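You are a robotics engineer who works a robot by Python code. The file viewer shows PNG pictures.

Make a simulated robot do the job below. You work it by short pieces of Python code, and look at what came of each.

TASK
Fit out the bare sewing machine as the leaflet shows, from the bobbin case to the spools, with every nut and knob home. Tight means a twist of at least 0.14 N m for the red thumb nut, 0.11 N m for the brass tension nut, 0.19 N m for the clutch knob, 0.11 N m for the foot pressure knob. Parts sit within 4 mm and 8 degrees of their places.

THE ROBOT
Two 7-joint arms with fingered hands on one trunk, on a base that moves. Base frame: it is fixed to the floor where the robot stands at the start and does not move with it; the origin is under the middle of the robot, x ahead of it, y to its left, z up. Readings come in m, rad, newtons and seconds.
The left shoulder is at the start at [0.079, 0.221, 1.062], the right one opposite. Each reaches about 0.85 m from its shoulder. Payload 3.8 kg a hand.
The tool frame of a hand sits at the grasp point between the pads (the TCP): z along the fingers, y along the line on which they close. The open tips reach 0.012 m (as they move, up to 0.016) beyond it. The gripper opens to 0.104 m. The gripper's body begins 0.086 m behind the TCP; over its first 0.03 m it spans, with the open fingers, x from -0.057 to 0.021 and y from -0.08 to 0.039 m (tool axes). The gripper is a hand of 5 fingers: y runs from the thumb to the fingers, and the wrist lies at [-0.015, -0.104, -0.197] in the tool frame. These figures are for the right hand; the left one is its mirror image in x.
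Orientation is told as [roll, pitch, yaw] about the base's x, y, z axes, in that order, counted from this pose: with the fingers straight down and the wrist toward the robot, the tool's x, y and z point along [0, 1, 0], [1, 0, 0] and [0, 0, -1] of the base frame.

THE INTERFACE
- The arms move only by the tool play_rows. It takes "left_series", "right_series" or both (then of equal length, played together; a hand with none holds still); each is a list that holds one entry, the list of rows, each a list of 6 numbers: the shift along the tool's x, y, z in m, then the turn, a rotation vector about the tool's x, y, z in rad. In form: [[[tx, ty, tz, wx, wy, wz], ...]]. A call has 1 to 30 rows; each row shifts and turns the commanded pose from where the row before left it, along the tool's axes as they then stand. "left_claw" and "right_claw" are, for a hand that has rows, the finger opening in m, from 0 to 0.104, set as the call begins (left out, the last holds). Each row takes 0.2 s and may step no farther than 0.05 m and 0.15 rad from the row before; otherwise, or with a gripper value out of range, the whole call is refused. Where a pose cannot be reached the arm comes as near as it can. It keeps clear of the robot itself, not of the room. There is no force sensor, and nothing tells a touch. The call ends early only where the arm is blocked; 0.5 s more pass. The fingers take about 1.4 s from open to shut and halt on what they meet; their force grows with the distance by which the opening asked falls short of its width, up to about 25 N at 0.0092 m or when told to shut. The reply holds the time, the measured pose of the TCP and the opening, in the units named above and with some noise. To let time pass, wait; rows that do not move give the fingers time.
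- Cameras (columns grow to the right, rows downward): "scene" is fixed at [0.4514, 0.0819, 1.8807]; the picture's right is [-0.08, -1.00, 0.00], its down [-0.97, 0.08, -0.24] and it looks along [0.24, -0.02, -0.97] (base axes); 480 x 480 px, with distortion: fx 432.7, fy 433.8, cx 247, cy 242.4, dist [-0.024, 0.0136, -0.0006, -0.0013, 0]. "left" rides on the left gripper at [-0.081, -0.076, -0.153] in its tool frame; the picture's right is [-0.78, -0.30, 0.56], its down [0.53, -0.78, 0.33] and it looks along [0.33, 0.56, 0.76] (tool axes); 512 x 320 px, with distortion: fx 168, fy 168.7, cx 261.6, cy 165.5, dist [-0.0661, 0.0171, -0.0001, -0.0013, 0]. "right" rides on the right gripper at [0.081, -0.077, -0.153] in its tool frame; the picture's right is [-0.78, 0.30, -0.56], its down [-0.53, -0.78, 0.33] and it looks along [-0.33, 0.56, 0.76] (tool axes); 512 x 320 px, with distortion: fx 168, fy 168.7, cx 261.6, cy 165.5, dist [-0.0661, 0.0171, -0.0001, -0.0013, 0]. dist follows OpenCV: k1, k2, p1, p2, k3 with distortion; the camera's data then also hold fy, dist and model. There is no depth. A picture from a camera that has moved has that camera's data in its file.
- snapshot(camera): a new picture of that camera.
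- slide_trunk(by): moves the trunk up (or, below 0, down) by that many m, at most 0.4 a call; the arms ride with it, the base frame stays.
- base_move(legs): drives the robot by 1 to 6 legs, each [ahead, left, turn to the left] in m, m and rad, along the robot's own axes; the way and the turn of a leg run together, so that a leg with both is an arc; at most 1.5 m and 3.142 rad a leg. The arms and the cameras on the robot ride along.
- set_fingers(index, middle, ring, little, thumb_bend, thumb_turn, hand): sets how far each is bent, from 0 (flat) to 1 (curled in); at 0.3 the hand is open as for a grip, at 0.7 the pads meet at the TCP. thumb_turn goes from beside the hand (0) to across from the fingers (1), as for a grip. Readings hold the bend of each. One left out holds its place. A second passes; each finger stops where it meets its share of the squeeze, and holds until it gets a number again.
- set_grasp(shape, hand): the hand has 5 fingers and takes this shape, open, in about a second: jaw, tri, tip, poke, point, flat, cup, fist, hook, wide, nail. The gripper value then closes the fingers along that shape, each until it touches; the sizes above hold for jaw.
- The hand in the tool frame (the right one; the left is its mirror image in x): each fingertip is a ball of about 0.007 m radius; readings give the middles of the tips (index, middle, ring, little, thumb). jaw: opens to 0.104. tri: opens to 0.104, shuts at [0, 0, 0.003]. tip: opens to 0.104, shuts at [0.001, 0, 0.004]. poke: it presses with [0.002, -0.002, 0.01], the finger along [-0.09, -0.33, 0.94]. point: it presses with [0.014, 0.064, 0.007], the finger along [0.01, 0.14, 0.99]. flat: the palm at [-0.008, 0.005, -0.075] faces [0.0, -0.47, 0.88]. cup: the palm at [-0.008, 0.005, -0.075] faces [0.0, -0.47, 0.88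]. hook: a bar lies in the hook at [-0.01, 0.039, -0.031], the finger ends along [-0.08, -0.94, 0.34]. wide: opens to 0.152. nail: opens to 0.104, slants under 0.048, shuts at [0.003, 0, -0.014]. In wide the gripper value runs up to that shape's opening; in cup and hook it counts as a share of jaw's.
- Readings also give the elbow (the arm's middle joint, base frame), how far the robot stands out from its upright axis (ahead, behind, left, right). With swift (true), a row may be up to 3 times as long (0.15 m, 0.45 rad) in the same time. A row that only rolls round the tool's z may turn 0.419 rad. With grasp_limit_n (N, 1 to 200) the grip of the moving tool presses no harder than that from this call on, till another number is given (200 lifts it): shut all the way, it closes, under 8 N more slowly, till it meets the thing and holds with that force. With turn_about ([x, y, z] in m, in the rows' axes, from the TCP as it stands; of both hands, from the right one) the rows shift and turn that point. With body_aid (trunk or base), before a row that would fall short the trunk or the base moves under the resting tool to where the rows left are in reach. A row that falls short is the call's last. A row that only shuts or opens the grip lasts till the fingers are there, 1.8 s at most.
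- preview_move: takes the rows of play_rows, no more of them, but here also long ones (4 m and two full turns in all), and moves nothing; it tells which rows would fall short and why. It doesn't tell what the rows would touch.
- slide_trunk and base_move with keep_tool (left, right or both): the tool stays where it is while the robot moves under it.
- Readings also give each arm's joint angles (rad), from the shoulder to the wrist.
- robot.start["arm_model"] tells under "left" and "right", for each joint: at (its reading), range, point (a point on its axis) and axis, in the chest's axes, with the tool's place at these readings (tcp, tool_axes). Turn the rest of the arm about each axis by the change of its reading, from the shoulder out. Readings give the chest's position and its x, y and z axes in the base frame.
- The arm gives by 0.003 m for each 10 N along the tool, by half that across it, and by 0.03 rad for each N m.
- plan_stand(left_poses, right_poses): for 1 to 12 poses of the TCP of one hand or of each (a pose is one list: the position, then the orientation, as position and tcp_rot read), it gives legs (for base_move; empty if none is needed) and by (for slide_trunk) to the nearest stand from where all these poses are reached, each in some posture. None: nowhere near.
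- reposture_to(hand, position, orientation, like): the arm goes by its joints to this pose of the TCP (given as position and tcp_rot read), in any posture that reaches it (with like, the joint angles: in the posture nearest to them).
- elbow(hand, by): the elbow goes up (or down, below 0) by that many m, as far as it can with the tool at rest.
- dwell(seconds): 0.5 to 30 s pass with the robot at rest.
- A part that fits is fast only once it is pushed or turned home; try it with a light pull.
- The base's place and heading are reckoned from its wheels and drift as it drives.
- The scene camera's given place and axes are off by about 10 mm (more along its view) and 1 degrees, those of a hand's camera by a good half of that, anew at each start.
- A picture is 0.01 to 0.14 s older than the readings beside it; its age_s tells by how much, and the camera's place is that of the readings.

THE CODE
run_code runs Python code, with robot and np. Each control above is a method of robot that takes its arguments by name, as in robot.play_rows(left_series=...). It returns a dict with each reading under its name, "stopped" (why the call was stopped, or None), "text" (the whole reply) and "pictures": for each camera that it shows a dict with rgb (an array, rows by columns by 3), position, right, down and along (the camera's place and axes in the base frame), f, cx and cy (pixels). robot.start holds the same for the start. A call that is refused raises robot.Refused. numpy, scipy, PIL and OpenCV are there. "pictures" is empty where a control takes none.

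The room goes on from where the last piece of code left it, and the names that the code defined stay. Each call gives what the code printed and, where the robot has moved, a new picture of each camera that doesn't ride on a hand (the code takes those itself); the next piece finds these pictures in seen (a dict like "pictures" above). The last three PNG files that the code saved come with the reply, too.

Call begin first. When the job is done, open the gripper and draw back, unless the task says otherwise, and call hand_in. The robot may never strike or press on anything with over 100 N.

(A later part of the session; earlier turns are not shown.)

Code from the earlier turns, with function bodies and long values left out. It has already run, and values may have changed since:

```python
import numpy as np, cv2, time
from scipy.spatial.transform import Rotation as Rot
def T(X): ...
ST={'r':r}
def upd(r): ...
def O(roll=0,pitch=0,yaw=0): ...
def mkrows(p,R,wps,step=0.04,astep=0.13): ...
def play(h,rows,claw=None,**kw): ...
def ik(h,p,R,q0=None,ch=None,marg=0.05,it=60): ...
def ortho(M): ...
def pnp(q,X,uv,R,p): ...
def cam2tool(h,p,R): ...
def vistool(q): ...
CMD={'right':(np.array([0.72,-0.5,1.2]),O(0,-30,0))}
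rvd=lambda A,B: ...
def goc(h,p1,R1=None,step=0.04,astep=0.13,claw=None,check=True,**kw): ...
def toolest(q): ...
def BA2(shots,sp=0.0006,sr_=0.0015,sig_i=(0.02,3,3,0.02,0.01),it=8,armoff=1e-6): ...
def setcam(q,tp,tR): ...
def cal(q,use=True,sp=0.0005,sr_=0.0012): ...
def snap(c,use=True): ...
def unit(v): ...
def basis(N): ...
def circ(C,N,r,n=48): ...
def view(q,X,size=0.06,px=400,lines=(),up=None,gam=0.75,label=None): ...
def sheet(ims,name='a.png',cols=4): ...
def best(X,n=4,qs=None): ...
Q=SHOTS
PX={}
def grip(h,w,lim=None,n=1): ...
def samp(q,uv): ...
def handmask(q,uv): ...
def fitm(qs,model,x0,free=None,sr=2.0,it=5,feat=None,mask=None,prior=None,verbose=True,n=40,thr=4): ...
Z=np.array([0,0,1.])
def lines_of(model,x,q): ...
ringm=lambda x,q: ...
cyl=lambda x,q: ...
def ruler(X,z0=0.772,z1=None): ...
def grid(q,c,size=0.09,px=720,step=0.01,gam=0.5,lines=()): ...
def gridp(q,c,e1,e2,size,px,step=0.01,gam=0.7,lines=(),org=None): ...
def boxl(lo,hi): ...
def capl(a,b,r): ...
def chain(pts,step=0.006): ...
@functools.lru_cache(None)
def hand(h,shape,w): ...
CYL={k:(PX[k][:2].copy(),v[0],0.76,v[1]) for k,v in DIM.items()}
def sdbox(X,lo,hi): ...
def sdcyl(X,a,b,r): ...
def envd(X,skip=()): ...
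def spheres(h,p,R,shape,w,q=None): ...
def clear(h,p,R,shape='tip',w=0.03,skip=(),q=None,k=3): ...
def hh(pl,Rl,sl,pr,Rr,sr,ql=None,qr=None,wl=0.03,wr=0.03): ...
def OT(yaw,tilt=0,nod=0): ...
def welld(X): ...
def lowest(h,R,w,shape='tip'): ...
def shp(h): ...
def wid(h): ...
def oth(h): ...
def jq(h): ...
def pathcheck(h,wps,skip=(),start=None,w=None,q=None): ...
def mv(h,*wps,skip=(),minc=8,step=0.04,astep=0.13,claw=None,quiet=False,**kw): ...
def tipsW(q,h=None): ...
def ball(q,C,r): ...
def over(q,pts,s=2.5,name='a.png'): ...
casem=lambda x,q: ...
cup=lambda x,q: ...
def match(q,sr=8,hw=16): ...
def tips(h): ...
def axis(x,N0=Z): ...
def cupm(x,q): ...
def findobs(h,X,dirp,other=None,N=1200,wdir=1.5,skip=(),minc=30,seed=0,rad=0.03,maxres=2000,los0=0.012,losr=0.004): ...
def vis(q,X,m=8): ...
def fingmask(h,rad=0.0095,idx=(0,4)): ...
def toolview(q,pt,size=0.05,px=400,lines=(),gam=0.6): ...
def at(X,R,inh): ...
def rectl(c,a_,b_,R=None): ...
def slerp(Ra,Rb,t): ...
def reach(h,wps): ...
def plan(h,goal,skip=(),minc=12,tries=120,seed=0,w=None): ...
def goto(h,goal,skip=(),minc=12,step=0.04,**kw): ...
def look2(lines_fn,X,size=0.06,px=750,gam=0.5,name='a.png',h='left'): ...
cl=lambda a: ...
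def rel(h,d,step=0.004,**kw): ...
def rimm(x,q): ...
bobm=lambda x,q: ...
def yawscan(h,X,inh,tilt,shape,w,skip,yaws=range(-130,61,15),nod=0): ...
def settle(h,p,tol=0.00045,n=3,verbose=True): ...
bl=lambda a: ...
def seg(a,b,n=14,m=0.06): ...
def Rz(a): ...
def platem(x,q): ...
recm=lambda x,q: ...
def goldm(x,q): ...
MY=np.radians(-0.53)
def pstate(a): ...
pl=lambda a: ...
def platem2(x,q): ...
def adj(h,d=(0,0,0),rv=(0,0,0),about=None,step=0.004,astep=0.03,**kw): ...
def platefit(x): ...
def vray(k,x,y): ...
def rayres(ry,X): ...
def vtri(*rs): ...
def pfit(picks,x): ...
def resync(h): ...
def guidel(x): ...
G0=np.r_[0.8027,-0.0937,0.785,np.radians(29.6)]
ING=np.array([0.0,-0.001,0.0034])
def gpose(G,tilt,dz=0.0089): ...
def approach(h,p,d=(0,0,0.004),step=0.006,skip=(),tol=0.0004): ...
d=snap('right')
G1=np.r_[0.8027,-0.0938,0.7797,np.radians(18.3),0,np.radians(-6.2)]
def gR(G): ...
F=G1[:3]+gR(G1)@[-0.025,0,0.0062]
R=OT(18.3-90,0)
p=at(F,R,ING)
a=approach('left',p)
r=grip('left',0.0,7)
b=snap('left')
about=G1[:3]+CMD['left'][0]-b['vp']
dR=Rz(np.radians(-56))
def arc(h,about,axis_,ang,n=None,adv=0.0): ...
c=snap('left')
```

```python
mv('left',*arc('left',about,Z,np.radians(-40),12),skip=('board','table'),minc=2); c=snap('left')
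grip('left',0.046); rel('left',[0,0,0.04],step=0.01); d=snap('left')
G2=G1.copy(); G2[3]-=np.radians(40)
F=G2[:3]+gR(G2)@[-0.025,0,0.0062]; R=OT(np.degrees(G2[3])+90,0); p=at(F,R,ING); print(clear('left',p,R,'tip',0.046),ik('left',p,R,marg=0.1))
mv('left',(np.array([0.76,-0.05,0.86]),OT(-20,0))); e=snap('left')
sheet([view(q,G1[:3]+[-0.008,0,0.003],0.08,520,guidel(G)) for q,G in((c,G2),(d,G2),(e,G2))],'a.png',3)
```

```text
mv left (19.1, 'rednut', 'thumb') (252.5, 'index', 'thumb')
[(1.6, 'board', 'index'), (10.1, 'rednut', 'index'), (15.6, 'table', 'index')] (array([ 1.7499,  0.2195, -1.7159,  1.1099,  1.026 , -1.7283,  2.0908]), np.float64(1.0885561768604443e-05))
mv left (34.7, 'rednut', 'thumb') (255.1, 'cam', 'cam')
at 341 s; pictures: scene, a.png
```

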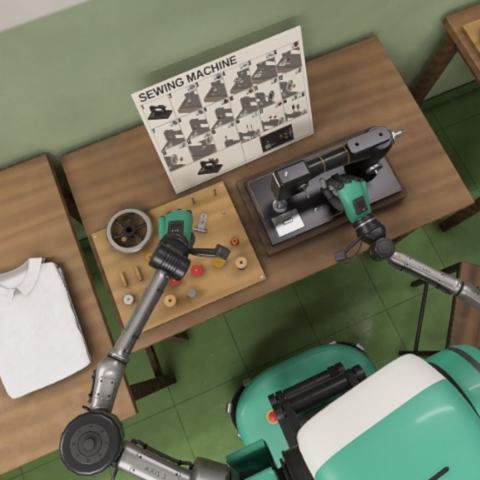

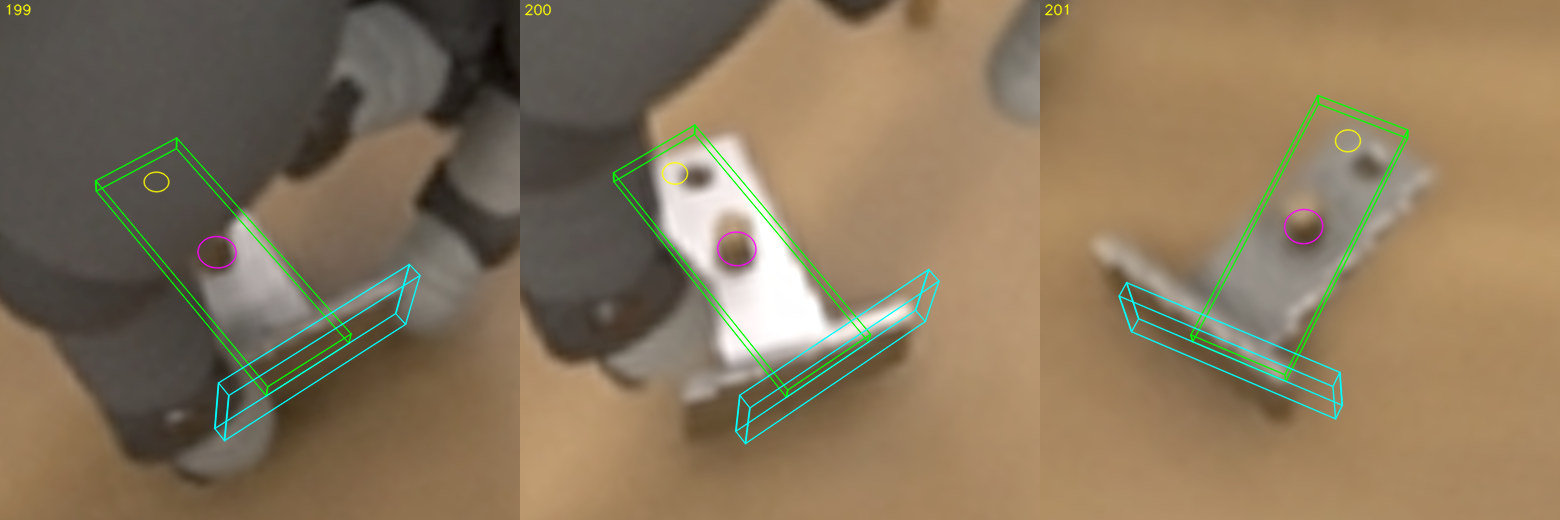

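```python
X,er=vtri(vray(-2,176,176),vray(-1,328,163)); print(X,er,np.degrees(np.arctan2(*(X-G0[:3])[1::-1])))
X1,er=vtri(vray(-2,167,389),vray(-1,59,244)); X2,er2=vtri(vray(-2,391,311),vray(-1,252,368)); print(X1,er,X2,er2)
G2=np.r_[0.8027,-0.0938,0.7768,np.arctan2(*(X-G0[:3])[1::-1])]
sheet([view(q,G1[:3]+[-0.008,0,0.003],0.08,520,guidel(G2)) for q in(d,e)]+[grid(e,[0.80,-0.094,0.7768],0.08,520,gam=0.8)],'a.png',3)
```

```text
[ 0.8166 -0.1035  0.7777] [0.0005 0.0005] -35.1925148576318
[ 0.7917 -0.064   0.7903] [0.5219 0.5219] [ 0.7726 -0.0937  0.7879] [0.7795 0.7795]
at 341 s; pictures: a.png
```

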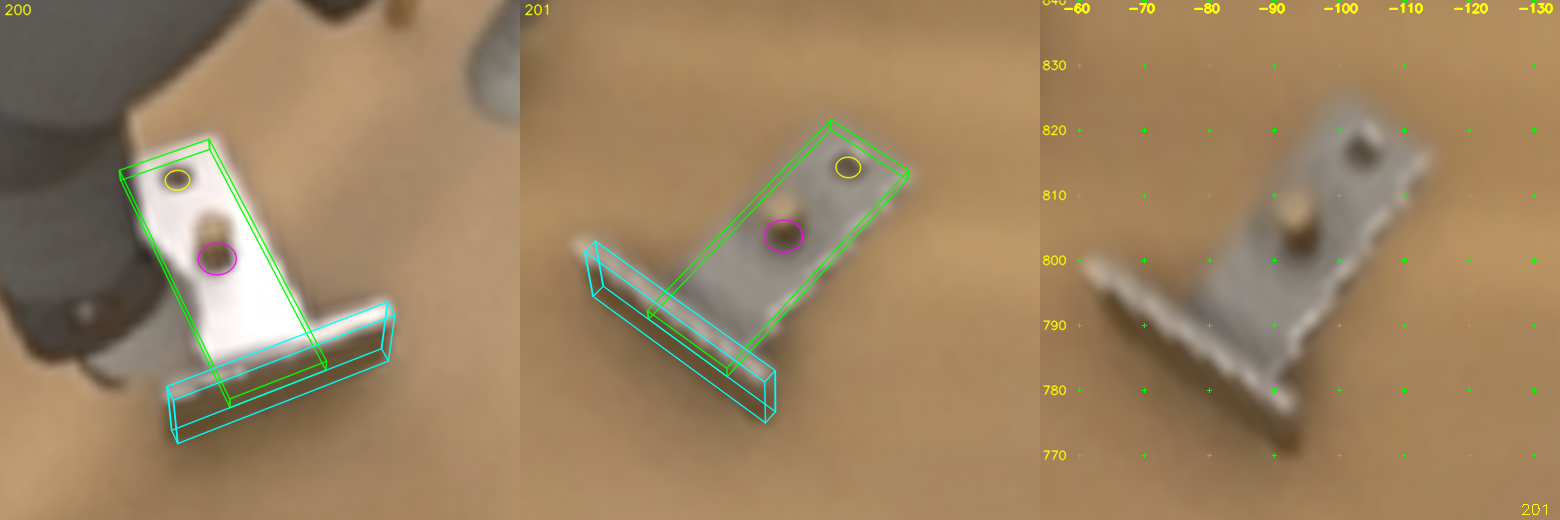

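```python
G2[2]=0.7771
F=G2[:3]+gR(G2)@[-0.025,0,0.0064]; R=OT(np.degrees(G2[3])+90,0); p=at(F,R,ING); print(clear('left',p,R,'tip',0.044))
grip('left',0.044); goto('left',(p+Z*0.025,R)); a=approach('left',p)
r=grip('left',0.0,4); print(r['left_grip_width'],tips('left')[[0,4]]); b=snap('left')
about=G2[:3]+CMD['left'][0]-b['vp']; ang=MY-np.pi/2-G2[3]
mv('left',*arc('left',about,Z,ang,16),skip=('board','table'),minc=2); c=snap('left')
grip('left',0.046); rel('left',[0,0,0.03],step=0.006); d=snap('left')
G3=G2.copy(); G3[3]+=ang
sheet([view(q,G2[:3]+[0,0.005,0.003],0.08,520,guidel(G)) for q,G in((b,G2),(c,G3),(d,G3))],'a.png',3)
```

```text
[(1.9, 'board', 'index'), (13.8, 'clutch', 'index'), (15.2, 'rednut', 'index')]
mv left (24.9, 'rednut', 'index') (207.3, 'wrist', 'cam')
settle err mm [-0.01 -0.35  0.51] nm 8 it 2
0.0349 [[ 0.0002  0.0236  0.0036]
 [-0.0001 -0.0226  0.003 ]]
mv left (7.5, 'clutch', 'index') (198.7, 'cam', 'thumb')
at 355 s; pictures: scene, a.png
```

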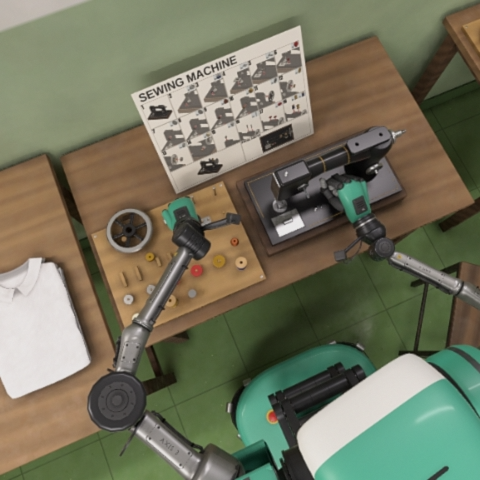

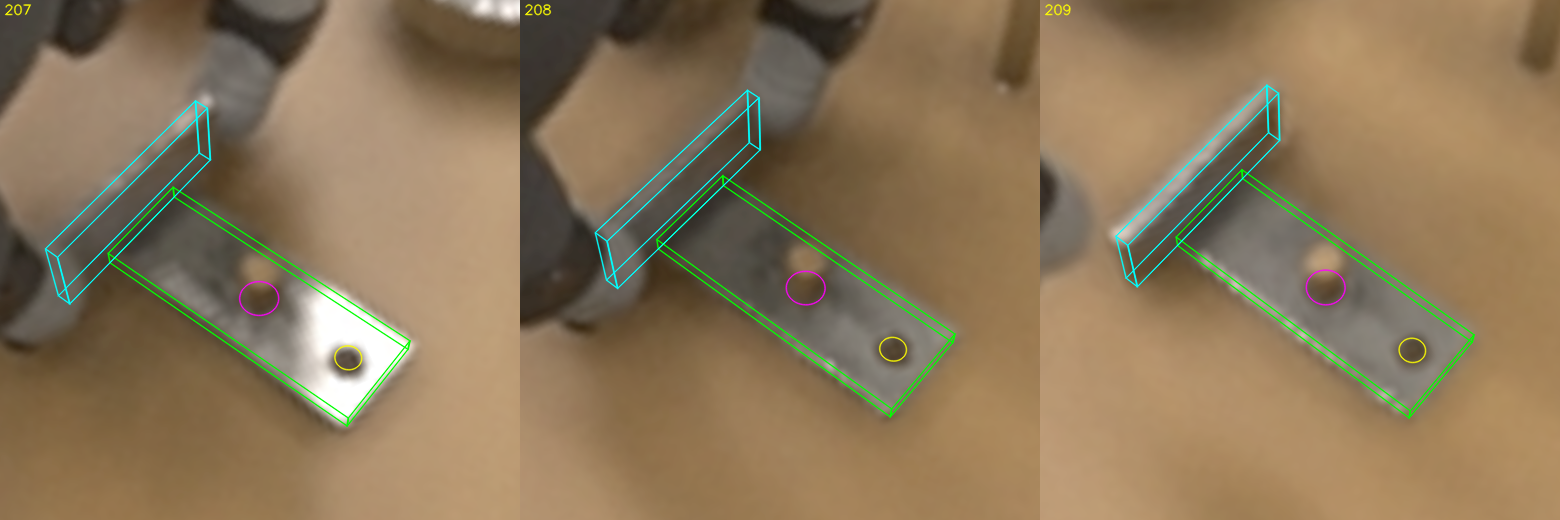

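```python
grip('left',0.011); print(tips('left')[[0,4]])
p,R=gpose(G3,42,dz=0.0083); print(clear('left',p,R,'tip',0.011))
goto('left',(p+Z*0.03,R)); a=approach('left',p)
r=grip('left',0.0,8); print(r['left_grip_width'],tips('left')[[0,4]]); b=snap('left'); print(tipsW(b)[[0,4]])
rel('left',[0,0,0.004],step=0.0015); c=snap('left'); print(tips('left')[[0,4]])
sheet([view(q,G3[:3]+[0,0.005,0.005],0.07,520,guidel(G3+np.r_[0,0,dz,0])) for q,dz in((a,0),(b,0),(c,c['vp'][2]-b['vp'][2]))],'a.png',3)
```

```text
[[-0.0011  0.0119  0.0046]
 [ 0.0001 -0.0126  0.0025]]
[(3.9, 'board', 'thumb'), (8.5, 'rednut', 'thumb'), (17.9, 'table', 'thumb')]
mv left (25.2, 'pin1', 'index') (205.2, 'cam', 'cam')
settle err mm [ 0.21 -0.25 -0.03] nm 32 it 1
0.0002 [[-0.0026  0.0041  0.004 ]
 [-0.0006 -0.0096  0.0032]]
[[ 0.8011 -0.0746  0.7837]
 [ 0.8022 -0.0609  0.7856]]
[[-0.0011  0.0059  0.0036]
 [-0.0009 -0.0064  0.0031]]
at 366 s; pictures: scene, a.png
```

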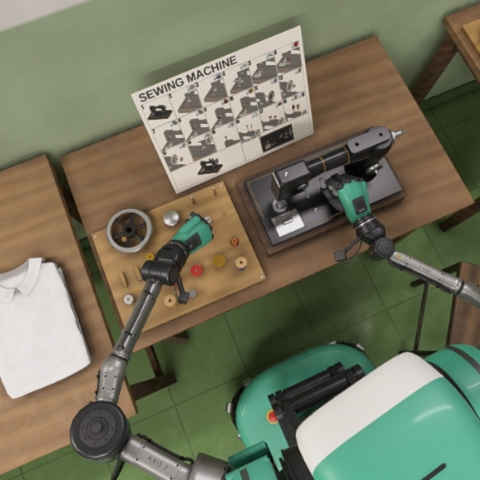

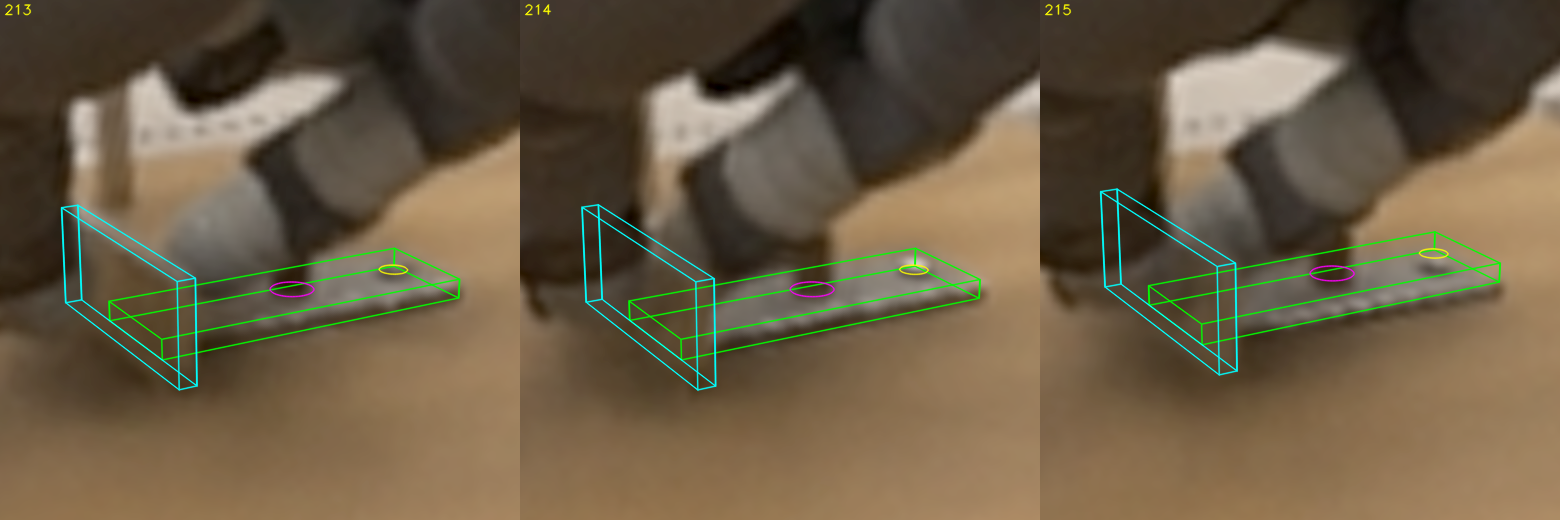

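```python
ims=[]
for k in range(3):
    rel('left',[0,0.0003,0.004],step=0.0015); c=snap('left'); print(tips('left')[[0,4]].ravel()*1e3,(c['vp']-b['vp'])*1e3)
    ims.append(view(c,G3[:3]+[0,0.005,0.01],0.07,520,guidel(G3+np.r_[c['vp']-b['vp'],0])))
sheet(ims,'a.png',3)
```

```text
[-2.1  5.6  3.9 -0.9 -6.4  3.1] [0.5011 0.8033 5.7132]
[-1.6  2.9  2.8 -0.5 -3.7  1.9] [ 0.3623  1.8468 11.4491]
[-1.6  2.9  2.8 -0.5 -3.7  1.9] [ 0.5826  2.0448 15.7557]
at 369 s; pictures: scene, a.png
```

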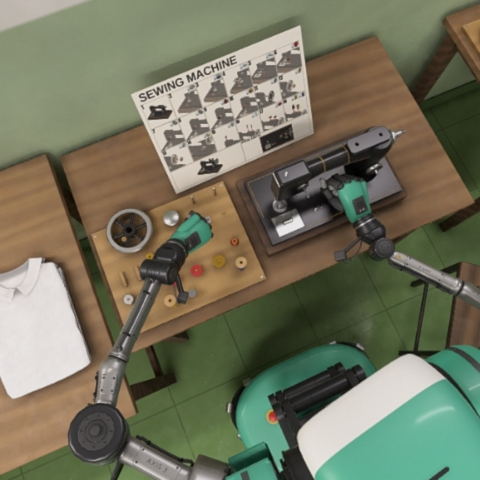

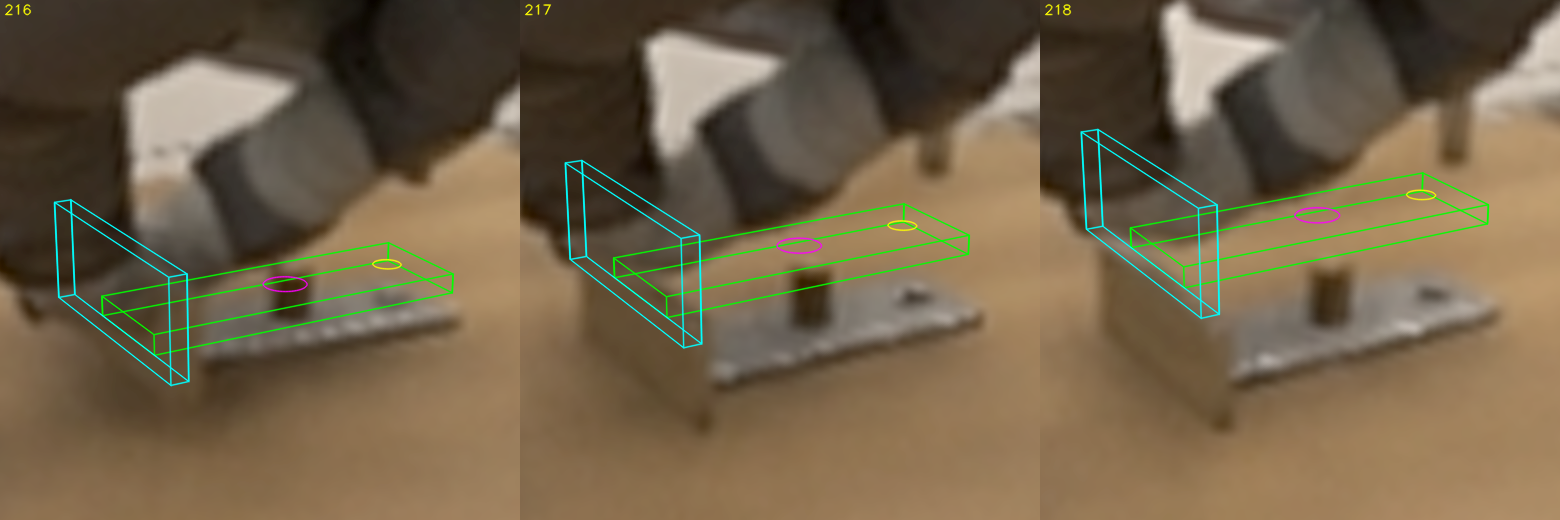

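```python
rel('left',[0,0,0.025],step=0.01); grip('left',0.03); a=snap('left')
q=Q[77]; p,R=q['cmd']['left']; tp=np.array(q['rd']['left_fingertips'])
sheet([gridp(q,p+R@[0,0,-0.05],R[:,1],R[:,2],0.15,750,org=p,lines=[circ(p+R@t,R[:,0],0.007) for t in tp[[0,4]]]),view(a,G3[:3],0.08,750,guidel(G3))],'a.png',2)
```

```text
at 371 s; pictures: scene, a.png
```

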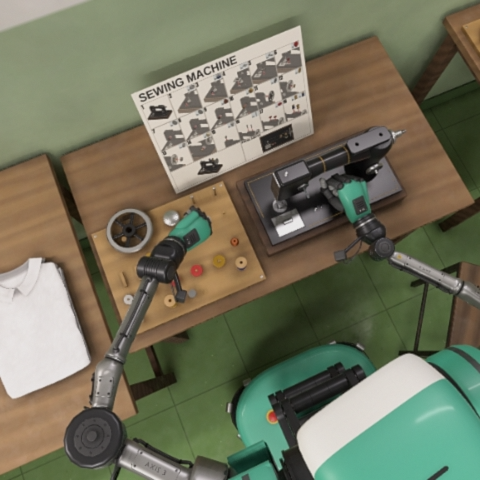

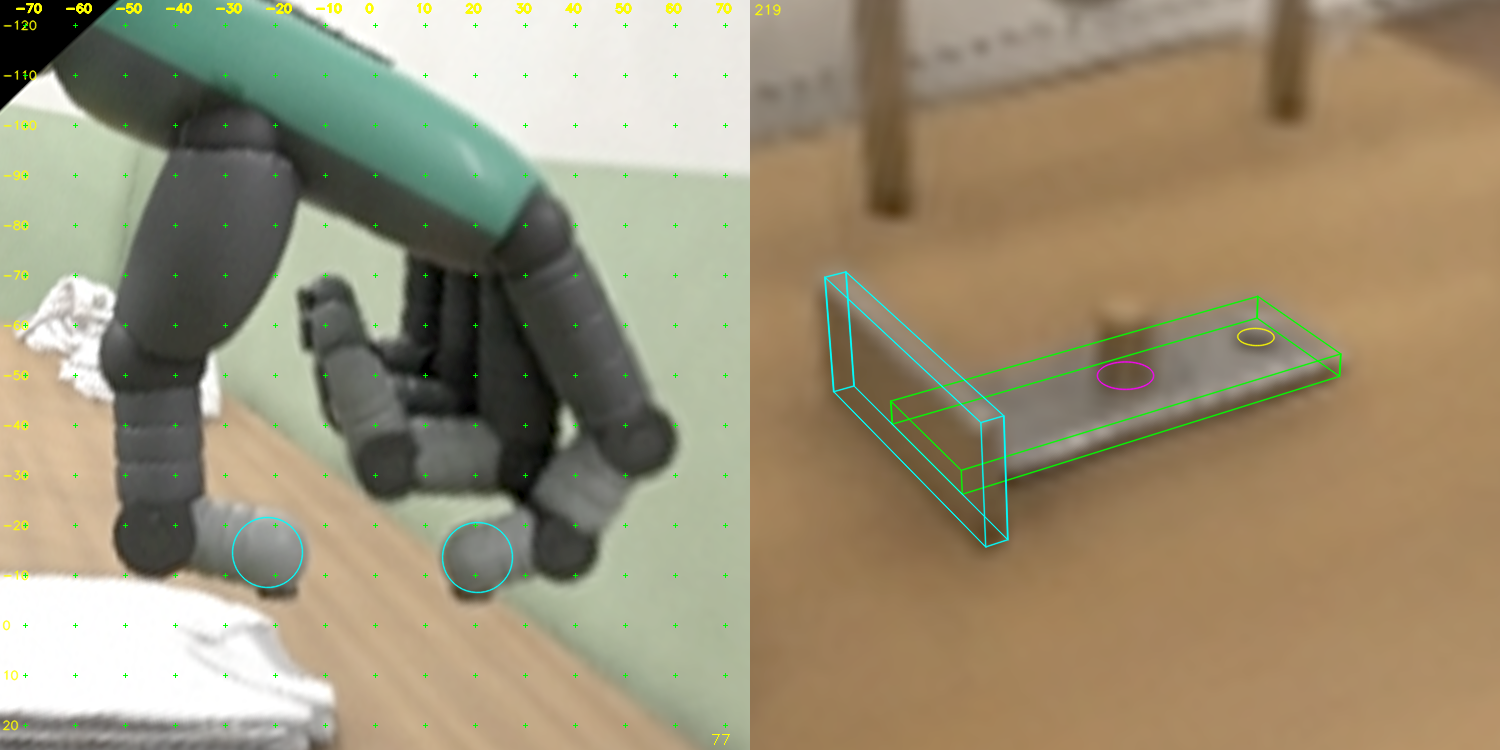

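```python
def shp(h): 
    s=ST['r'][h+'_shape']; return s if s in('tip','tri','jaw','fist') else ('tip' if s=='nail' else 'jaw')
RNL=OT(-0.5,0); INNL=np.array([-0.0025,-0.0006,-0.005])
p=at([G3[0],G3[1]+0.003,0.774],RNL,INNL)
goto('left',(p+Z*0.06,RNL)); upd(robot.set_grasp(shape='nail',hand='left')); grip('left',0.027); print(tips('left')[[0,4]])
rel('left',[0,0,-0.04],step=0.01); a0=snap('left'); a=approach('left',p+Z*0.002); print(tipsW(a)[[0,4]])
rel('left',[0,0,-0.003],step=0.001); a=snap('left'); print((a['vp']-p)*1e3,tipsW(a)[[0,4]])
sheet([view(q,G3[:3]+[0,0.003,0.005],0.08,700,guidel(G3)) for q in(a0,a)],'a.png',2)
```

```text
mv left (15.6, 'pin1', 'index') (196.2, 'cam', 'cam')
[[-0.0019  0.0207 -0.0156]
 [-0.0014 -0.0215 -0.0156]]
settle err mm [0.39 0.25 0.1 ] nm 16 it 1
[[ 0.8237 -0.0905  0.7865]
 [ 0.781  -0.0911  0.7859]]
[-0.8122  0.2479 -0.4085] [[ 0.8232 -0.09    0.7842]
 [ 0.7806 -0.0906  0.7836]]
at 382 s; pictures: scene, a.png
```

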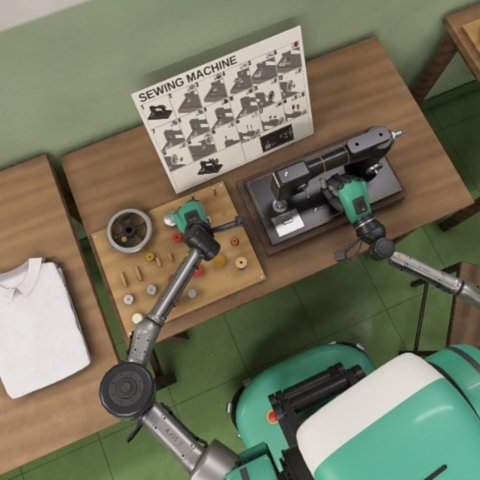

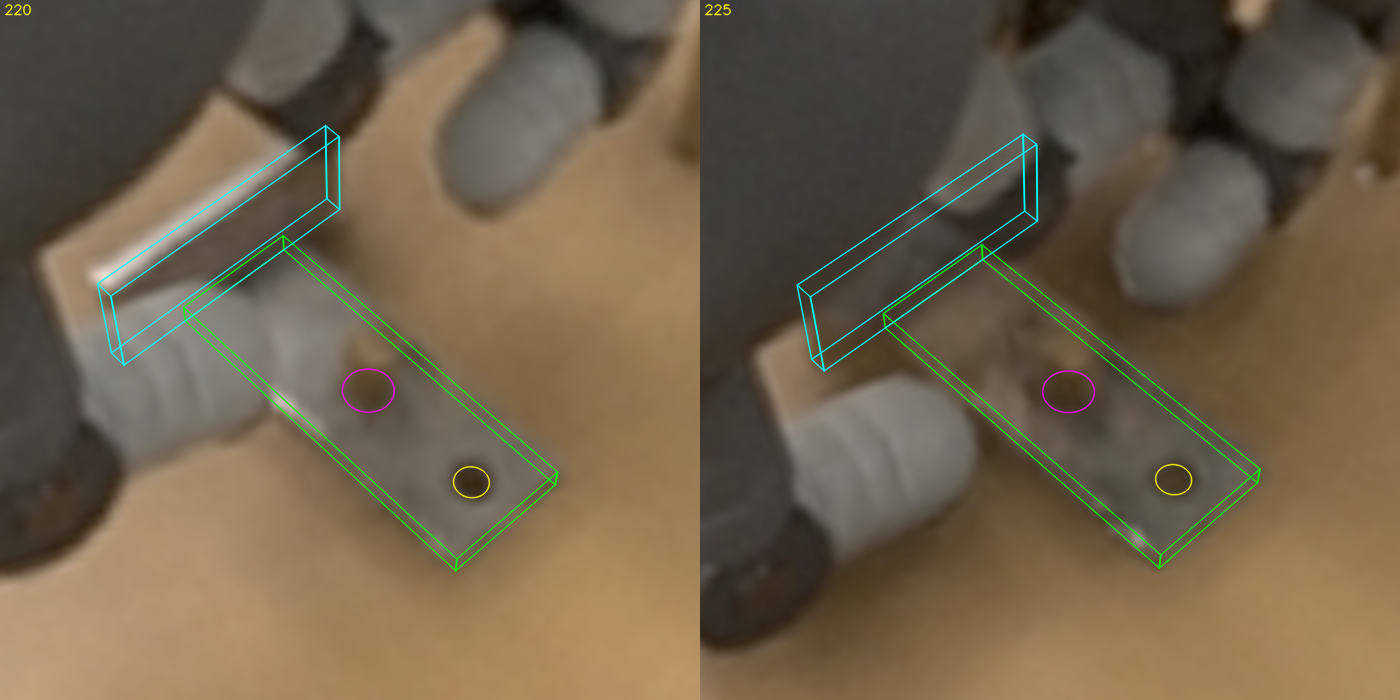

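```python
rel('left',[0.0004,0,-0.0024],step=0.001); a=snap('left'); print((a['vp']-p)*1e3,tipsW(a)[[0,4]])
r=grip('left',0.0,5); print(r['left_grip_width'],tips('left')[[0,4]]); b=snap('left'); print(tipsW(b)[[0,4]])
ims=[view(b,G3[:3]+[0,0.003,0.005],0.08,500,guidel(G3))]
for k in range(2):
    rel('left',[0,0,0.004],step=0.002); c=snap('left'); print(tips('left')[[0,4]].ravel()*1e3,(c['vp']-b['vp'])*1e3)
    ims.append(view(c,G3[:3]+[0,0.003,0.005],0.08,500,guidel(G3+np.r_[c['vp']-b['vp'],0])))
sheet(ims,'a.png',3)
```

```text
[ 0.0633  0.4366 -2.5865] [[ 0.8241 -0.0898  0.782 ]
 [ 0.7815 -0.0904  0.7813]]
0.0145 [[-0.0027  0.0142 -0.0137]
 [-0.0018 -0.0155 -0.015 ]]
[[ 0.8179 -0.091   0.7802]
 [ 0.7882 -0.0899  0.7814]]
[ -3.4  13.5 -13.9  -3.  -16.6 -14.9] [0.3306 0.0782 2.6784]
[ -4.4   9.1 -15.4  -4.1 -12.2 -17.2] [0.0735 0.3546 7.2498]
at 386 s; pictures: scene, a.png
```

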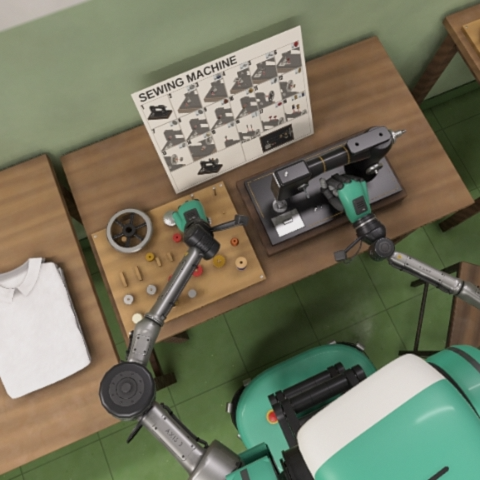

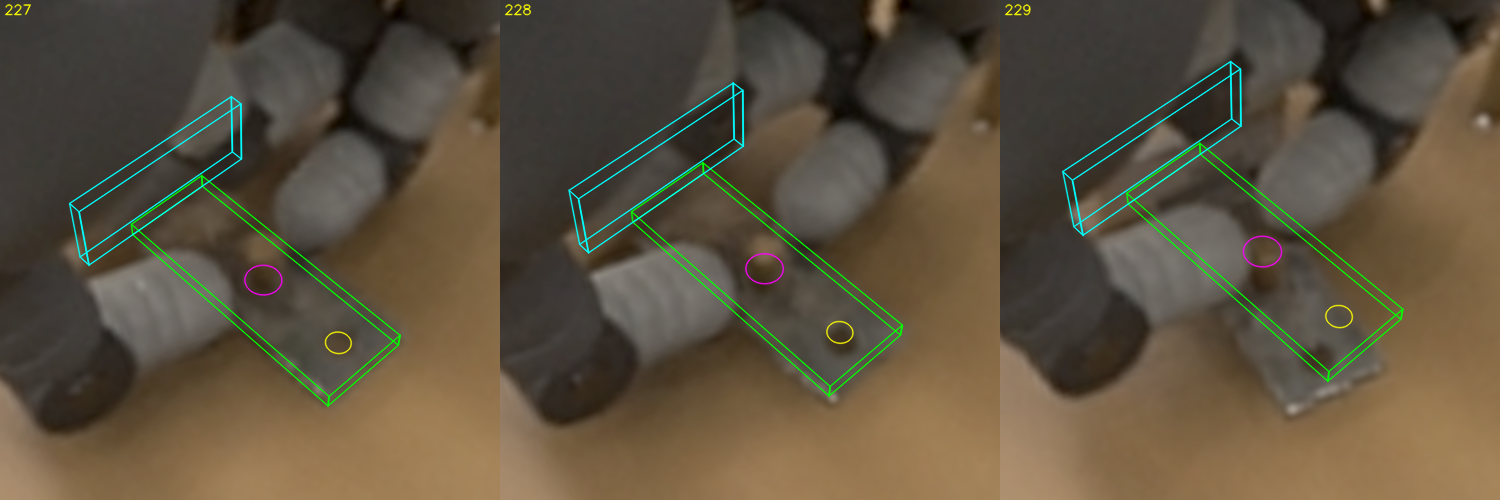

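```python
grip('left',0.03); rel('left',[0,0,0.045],step=0.01); upd(robot.set_grasp(shape='tip',hand='left')); a=snap('left')
T0=[]
for k in range(4):
    grip('left',0.012); grip('left',0.0,20); T0.append(tips('left')[[0,4]].ravel())
print(np.array(T0)*1e3)
grip('left',0.011)
mv('left',(np.array([0.83,-0.03,0.85]),OT(-30,5))); b=snap('left')
sheet([grid(a,[0.80,-0.094,0.7771],0.08,700,gam=0.8),grid(b,[0.80,-0.094,0.7771],0.08,700,gam=0.8)],'a.png',2)
```

```text
[[-2.6  4.3  4.3  0.5 -4.4  2.1]
 [-1.5  4.4  3.6  1.8 -4.1  1.5]
 [-2.4  5.6  4.4  0.8 -3.7  2.2]
 [-1.3  4.5  4.1  0.  -6.4  3.3]]
mv left (19.5, 'pin1', 'index') (220.8, 'cam', 'cam')
at 402 s; pictures: scene, a.png
```

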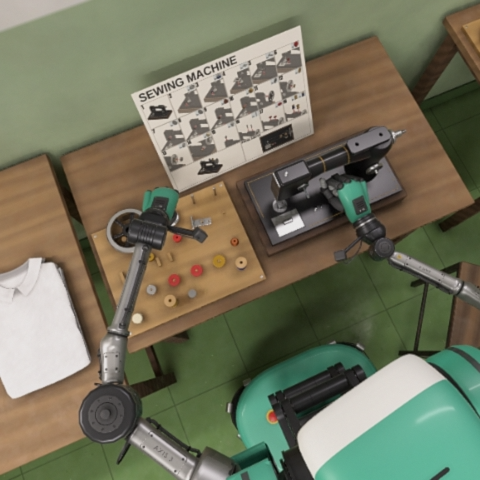

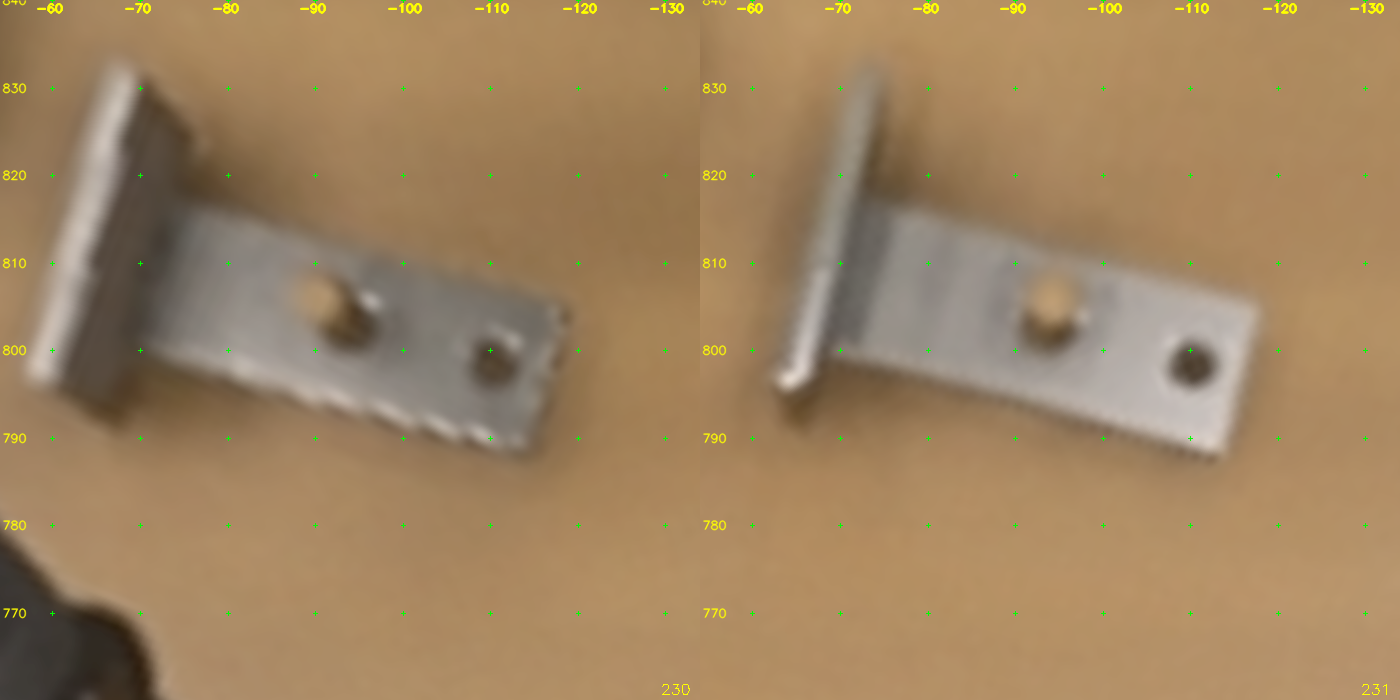

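```python
G3=np.r_[0.8027,-0.0938,0.7771,np.radians(-105.3)]
def gpose2(G,tilt,nod,dz):
    R=OT(np.degrees(G[3]),tilt); ax=np.cross(R[:,1],Z); R=Rot.from_rotvec(ax*np.radians(nod)).as_matrix()@R
    return at(G[:3]+Rz(G[3])@[-0.025,0,dz],R,np.array([-0.0012,-0.0004,0.0035])),R
p,R=gpose2(G3,42,9,0.0076); print(R[:,1],clear('left',p,R,'tip',0.011))
goto('left',(p+Z*0.03,R)); a=approach('left',p); print(tipsW(a)[[0,4]])
r=grip('left',0.0,18); print(r['left_grip_width'],tips('left')[[0,4]]); b=snap('left'); print(tipsW(b)[[0,4]],(b['vp']-p)*1e3)
def wiggle(h,d,n,amp,e1,e2,per=4,**kw):
    p,R=CMD[h]; d=np.array(d,float); wps=[]
    for i in range(1,n+1):
        s=amp if i<n else 0; wps.append((p+d*i/n+s*(np.cos(2*np.pi*i/per)*np.array(e1)+np.sin(2*np.pi*i/per)*np.array(e2)),R))
    r=play(h,mkrows(p,R,wps,0.05),**kw); CMD[h]=(p+d,R); return r
ims=[view(b,G3[:3]+[0,0.005,0.008],0.07,520,guidel(G3))]
for k in range(2):
    wiggle('left',[0,0,0.003],8,0.0007,[1,0,0],[0,1,0]); c=snap('left'); print(tips('left')[[0,4]].ravel()*1e3,(c['vp']-b['vp'])*1e3)
    ims.append(view(c,G3[:3]+[0,0.005,0.008],0.07,520,guidel(G3+np.r_[c['vp']-b['vp'],0])))
sheet(ims,'a.png',3)
```

```text
[-0.2606 -0.9527  0.1564] [(1.9, 'yellow', 'cam'), (2.1, 'board', 'thumb'), (5.1, 'rednut', 'thumb')]
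mv left (25.9, 'clutch', 'thumb') (286.1, 'cam', 'cam')
settle err mm [-0.58  0.13  0.3 ] nm 0 it 2
[[ 0.8064 -0.0828  0.7861]
 [ 0.8135 -0.058   0.784 ]]
0.0001 [[-0.0022  0.0046  0.0025]
 [-0.0005 -0.0056  0.003 ]]
[[ 0.8076 -0.0733  0.7862]
 [ 0.8118 -0.0639  0.7853]] [0.9572 0.7789 0.6105]
[-2.2  4.6  2.5  0.5 -6.1  2.7] [ 0.0982 -1.0255  2.0993]
[-2.2  4.6  2.5 -0.3 -5.7  3.2] [ 0.4065 -0.5119  2.3664]
at 413 s; pictures: scene, a.png
```

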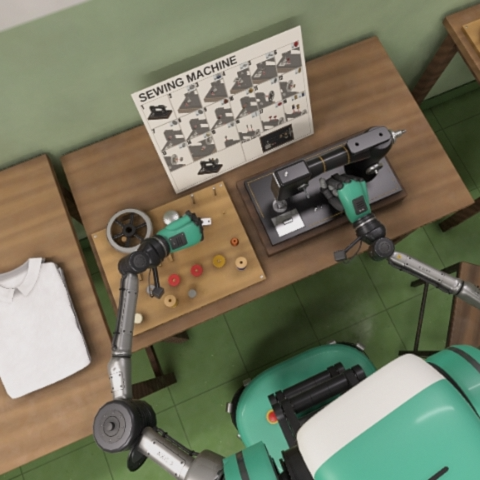

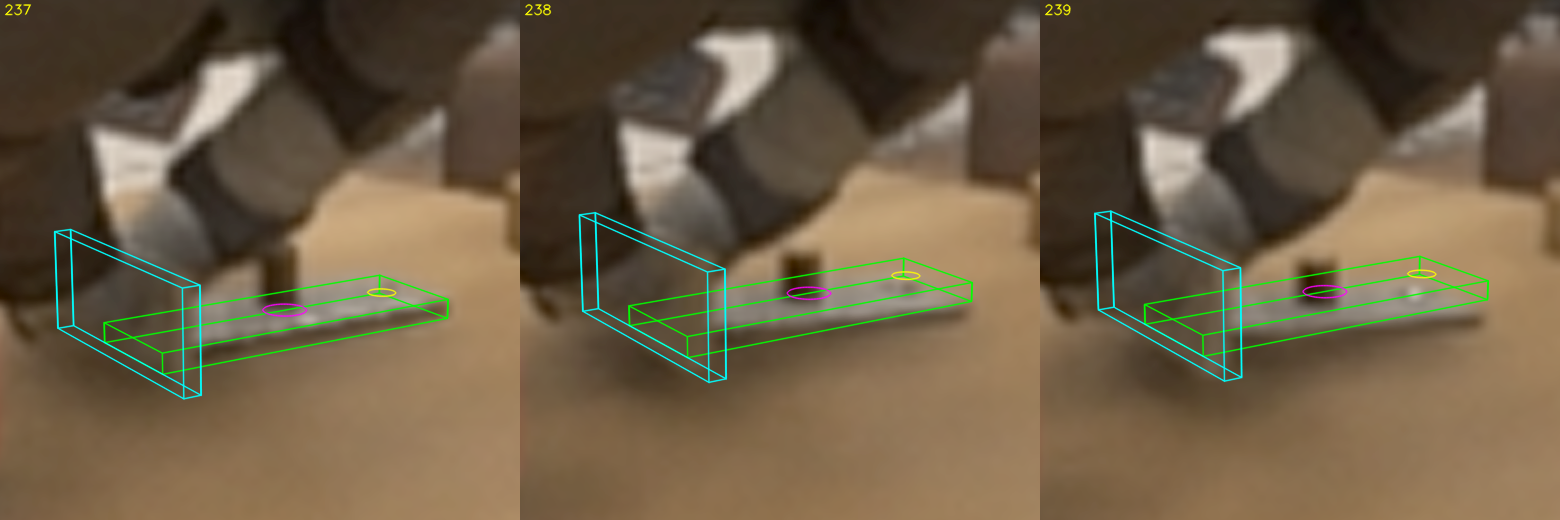

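```python
rel('left',[0,0,-0.0055],step=0.002); grip('left',0.012); rel('left',[0,0,0.04],step=0.01)
upd(robot.set_grasp(shape='fist',hand='left'))
CYL['guide']=(G3[:2].copy(),0.031,0.76,0.789)
ob=findobs('left',G3[:3]+Z*0.003,[-0.8,-0.25,0.45],minc=12,skip=('guide',),maxres=3000,wdir=2,rad=0.025)
goto('left',ob,minc=10); a=snap('left')
sheet([view(a,G3[:3]+Z*0.003,0.06,750),view(Q[80],G0[:3],0.06,750)],'a.png',2)
print(fitm([a],cyl,np.r_[PX['yellow'],0.014,0.04],[0,1]) if vis(a,PX['yellow']) else '')
```

```text
obs [0.8922 0.0053 0.8046] [ 27. -46. -10.] D 0.072 dir [-0.81 -0.26  0.53] uv [366. 209.]
mv left (12.8, 'spring', 'cam') (221.5, 'cam', 'cam')
at 421 s; pictures: scene, a.png
```

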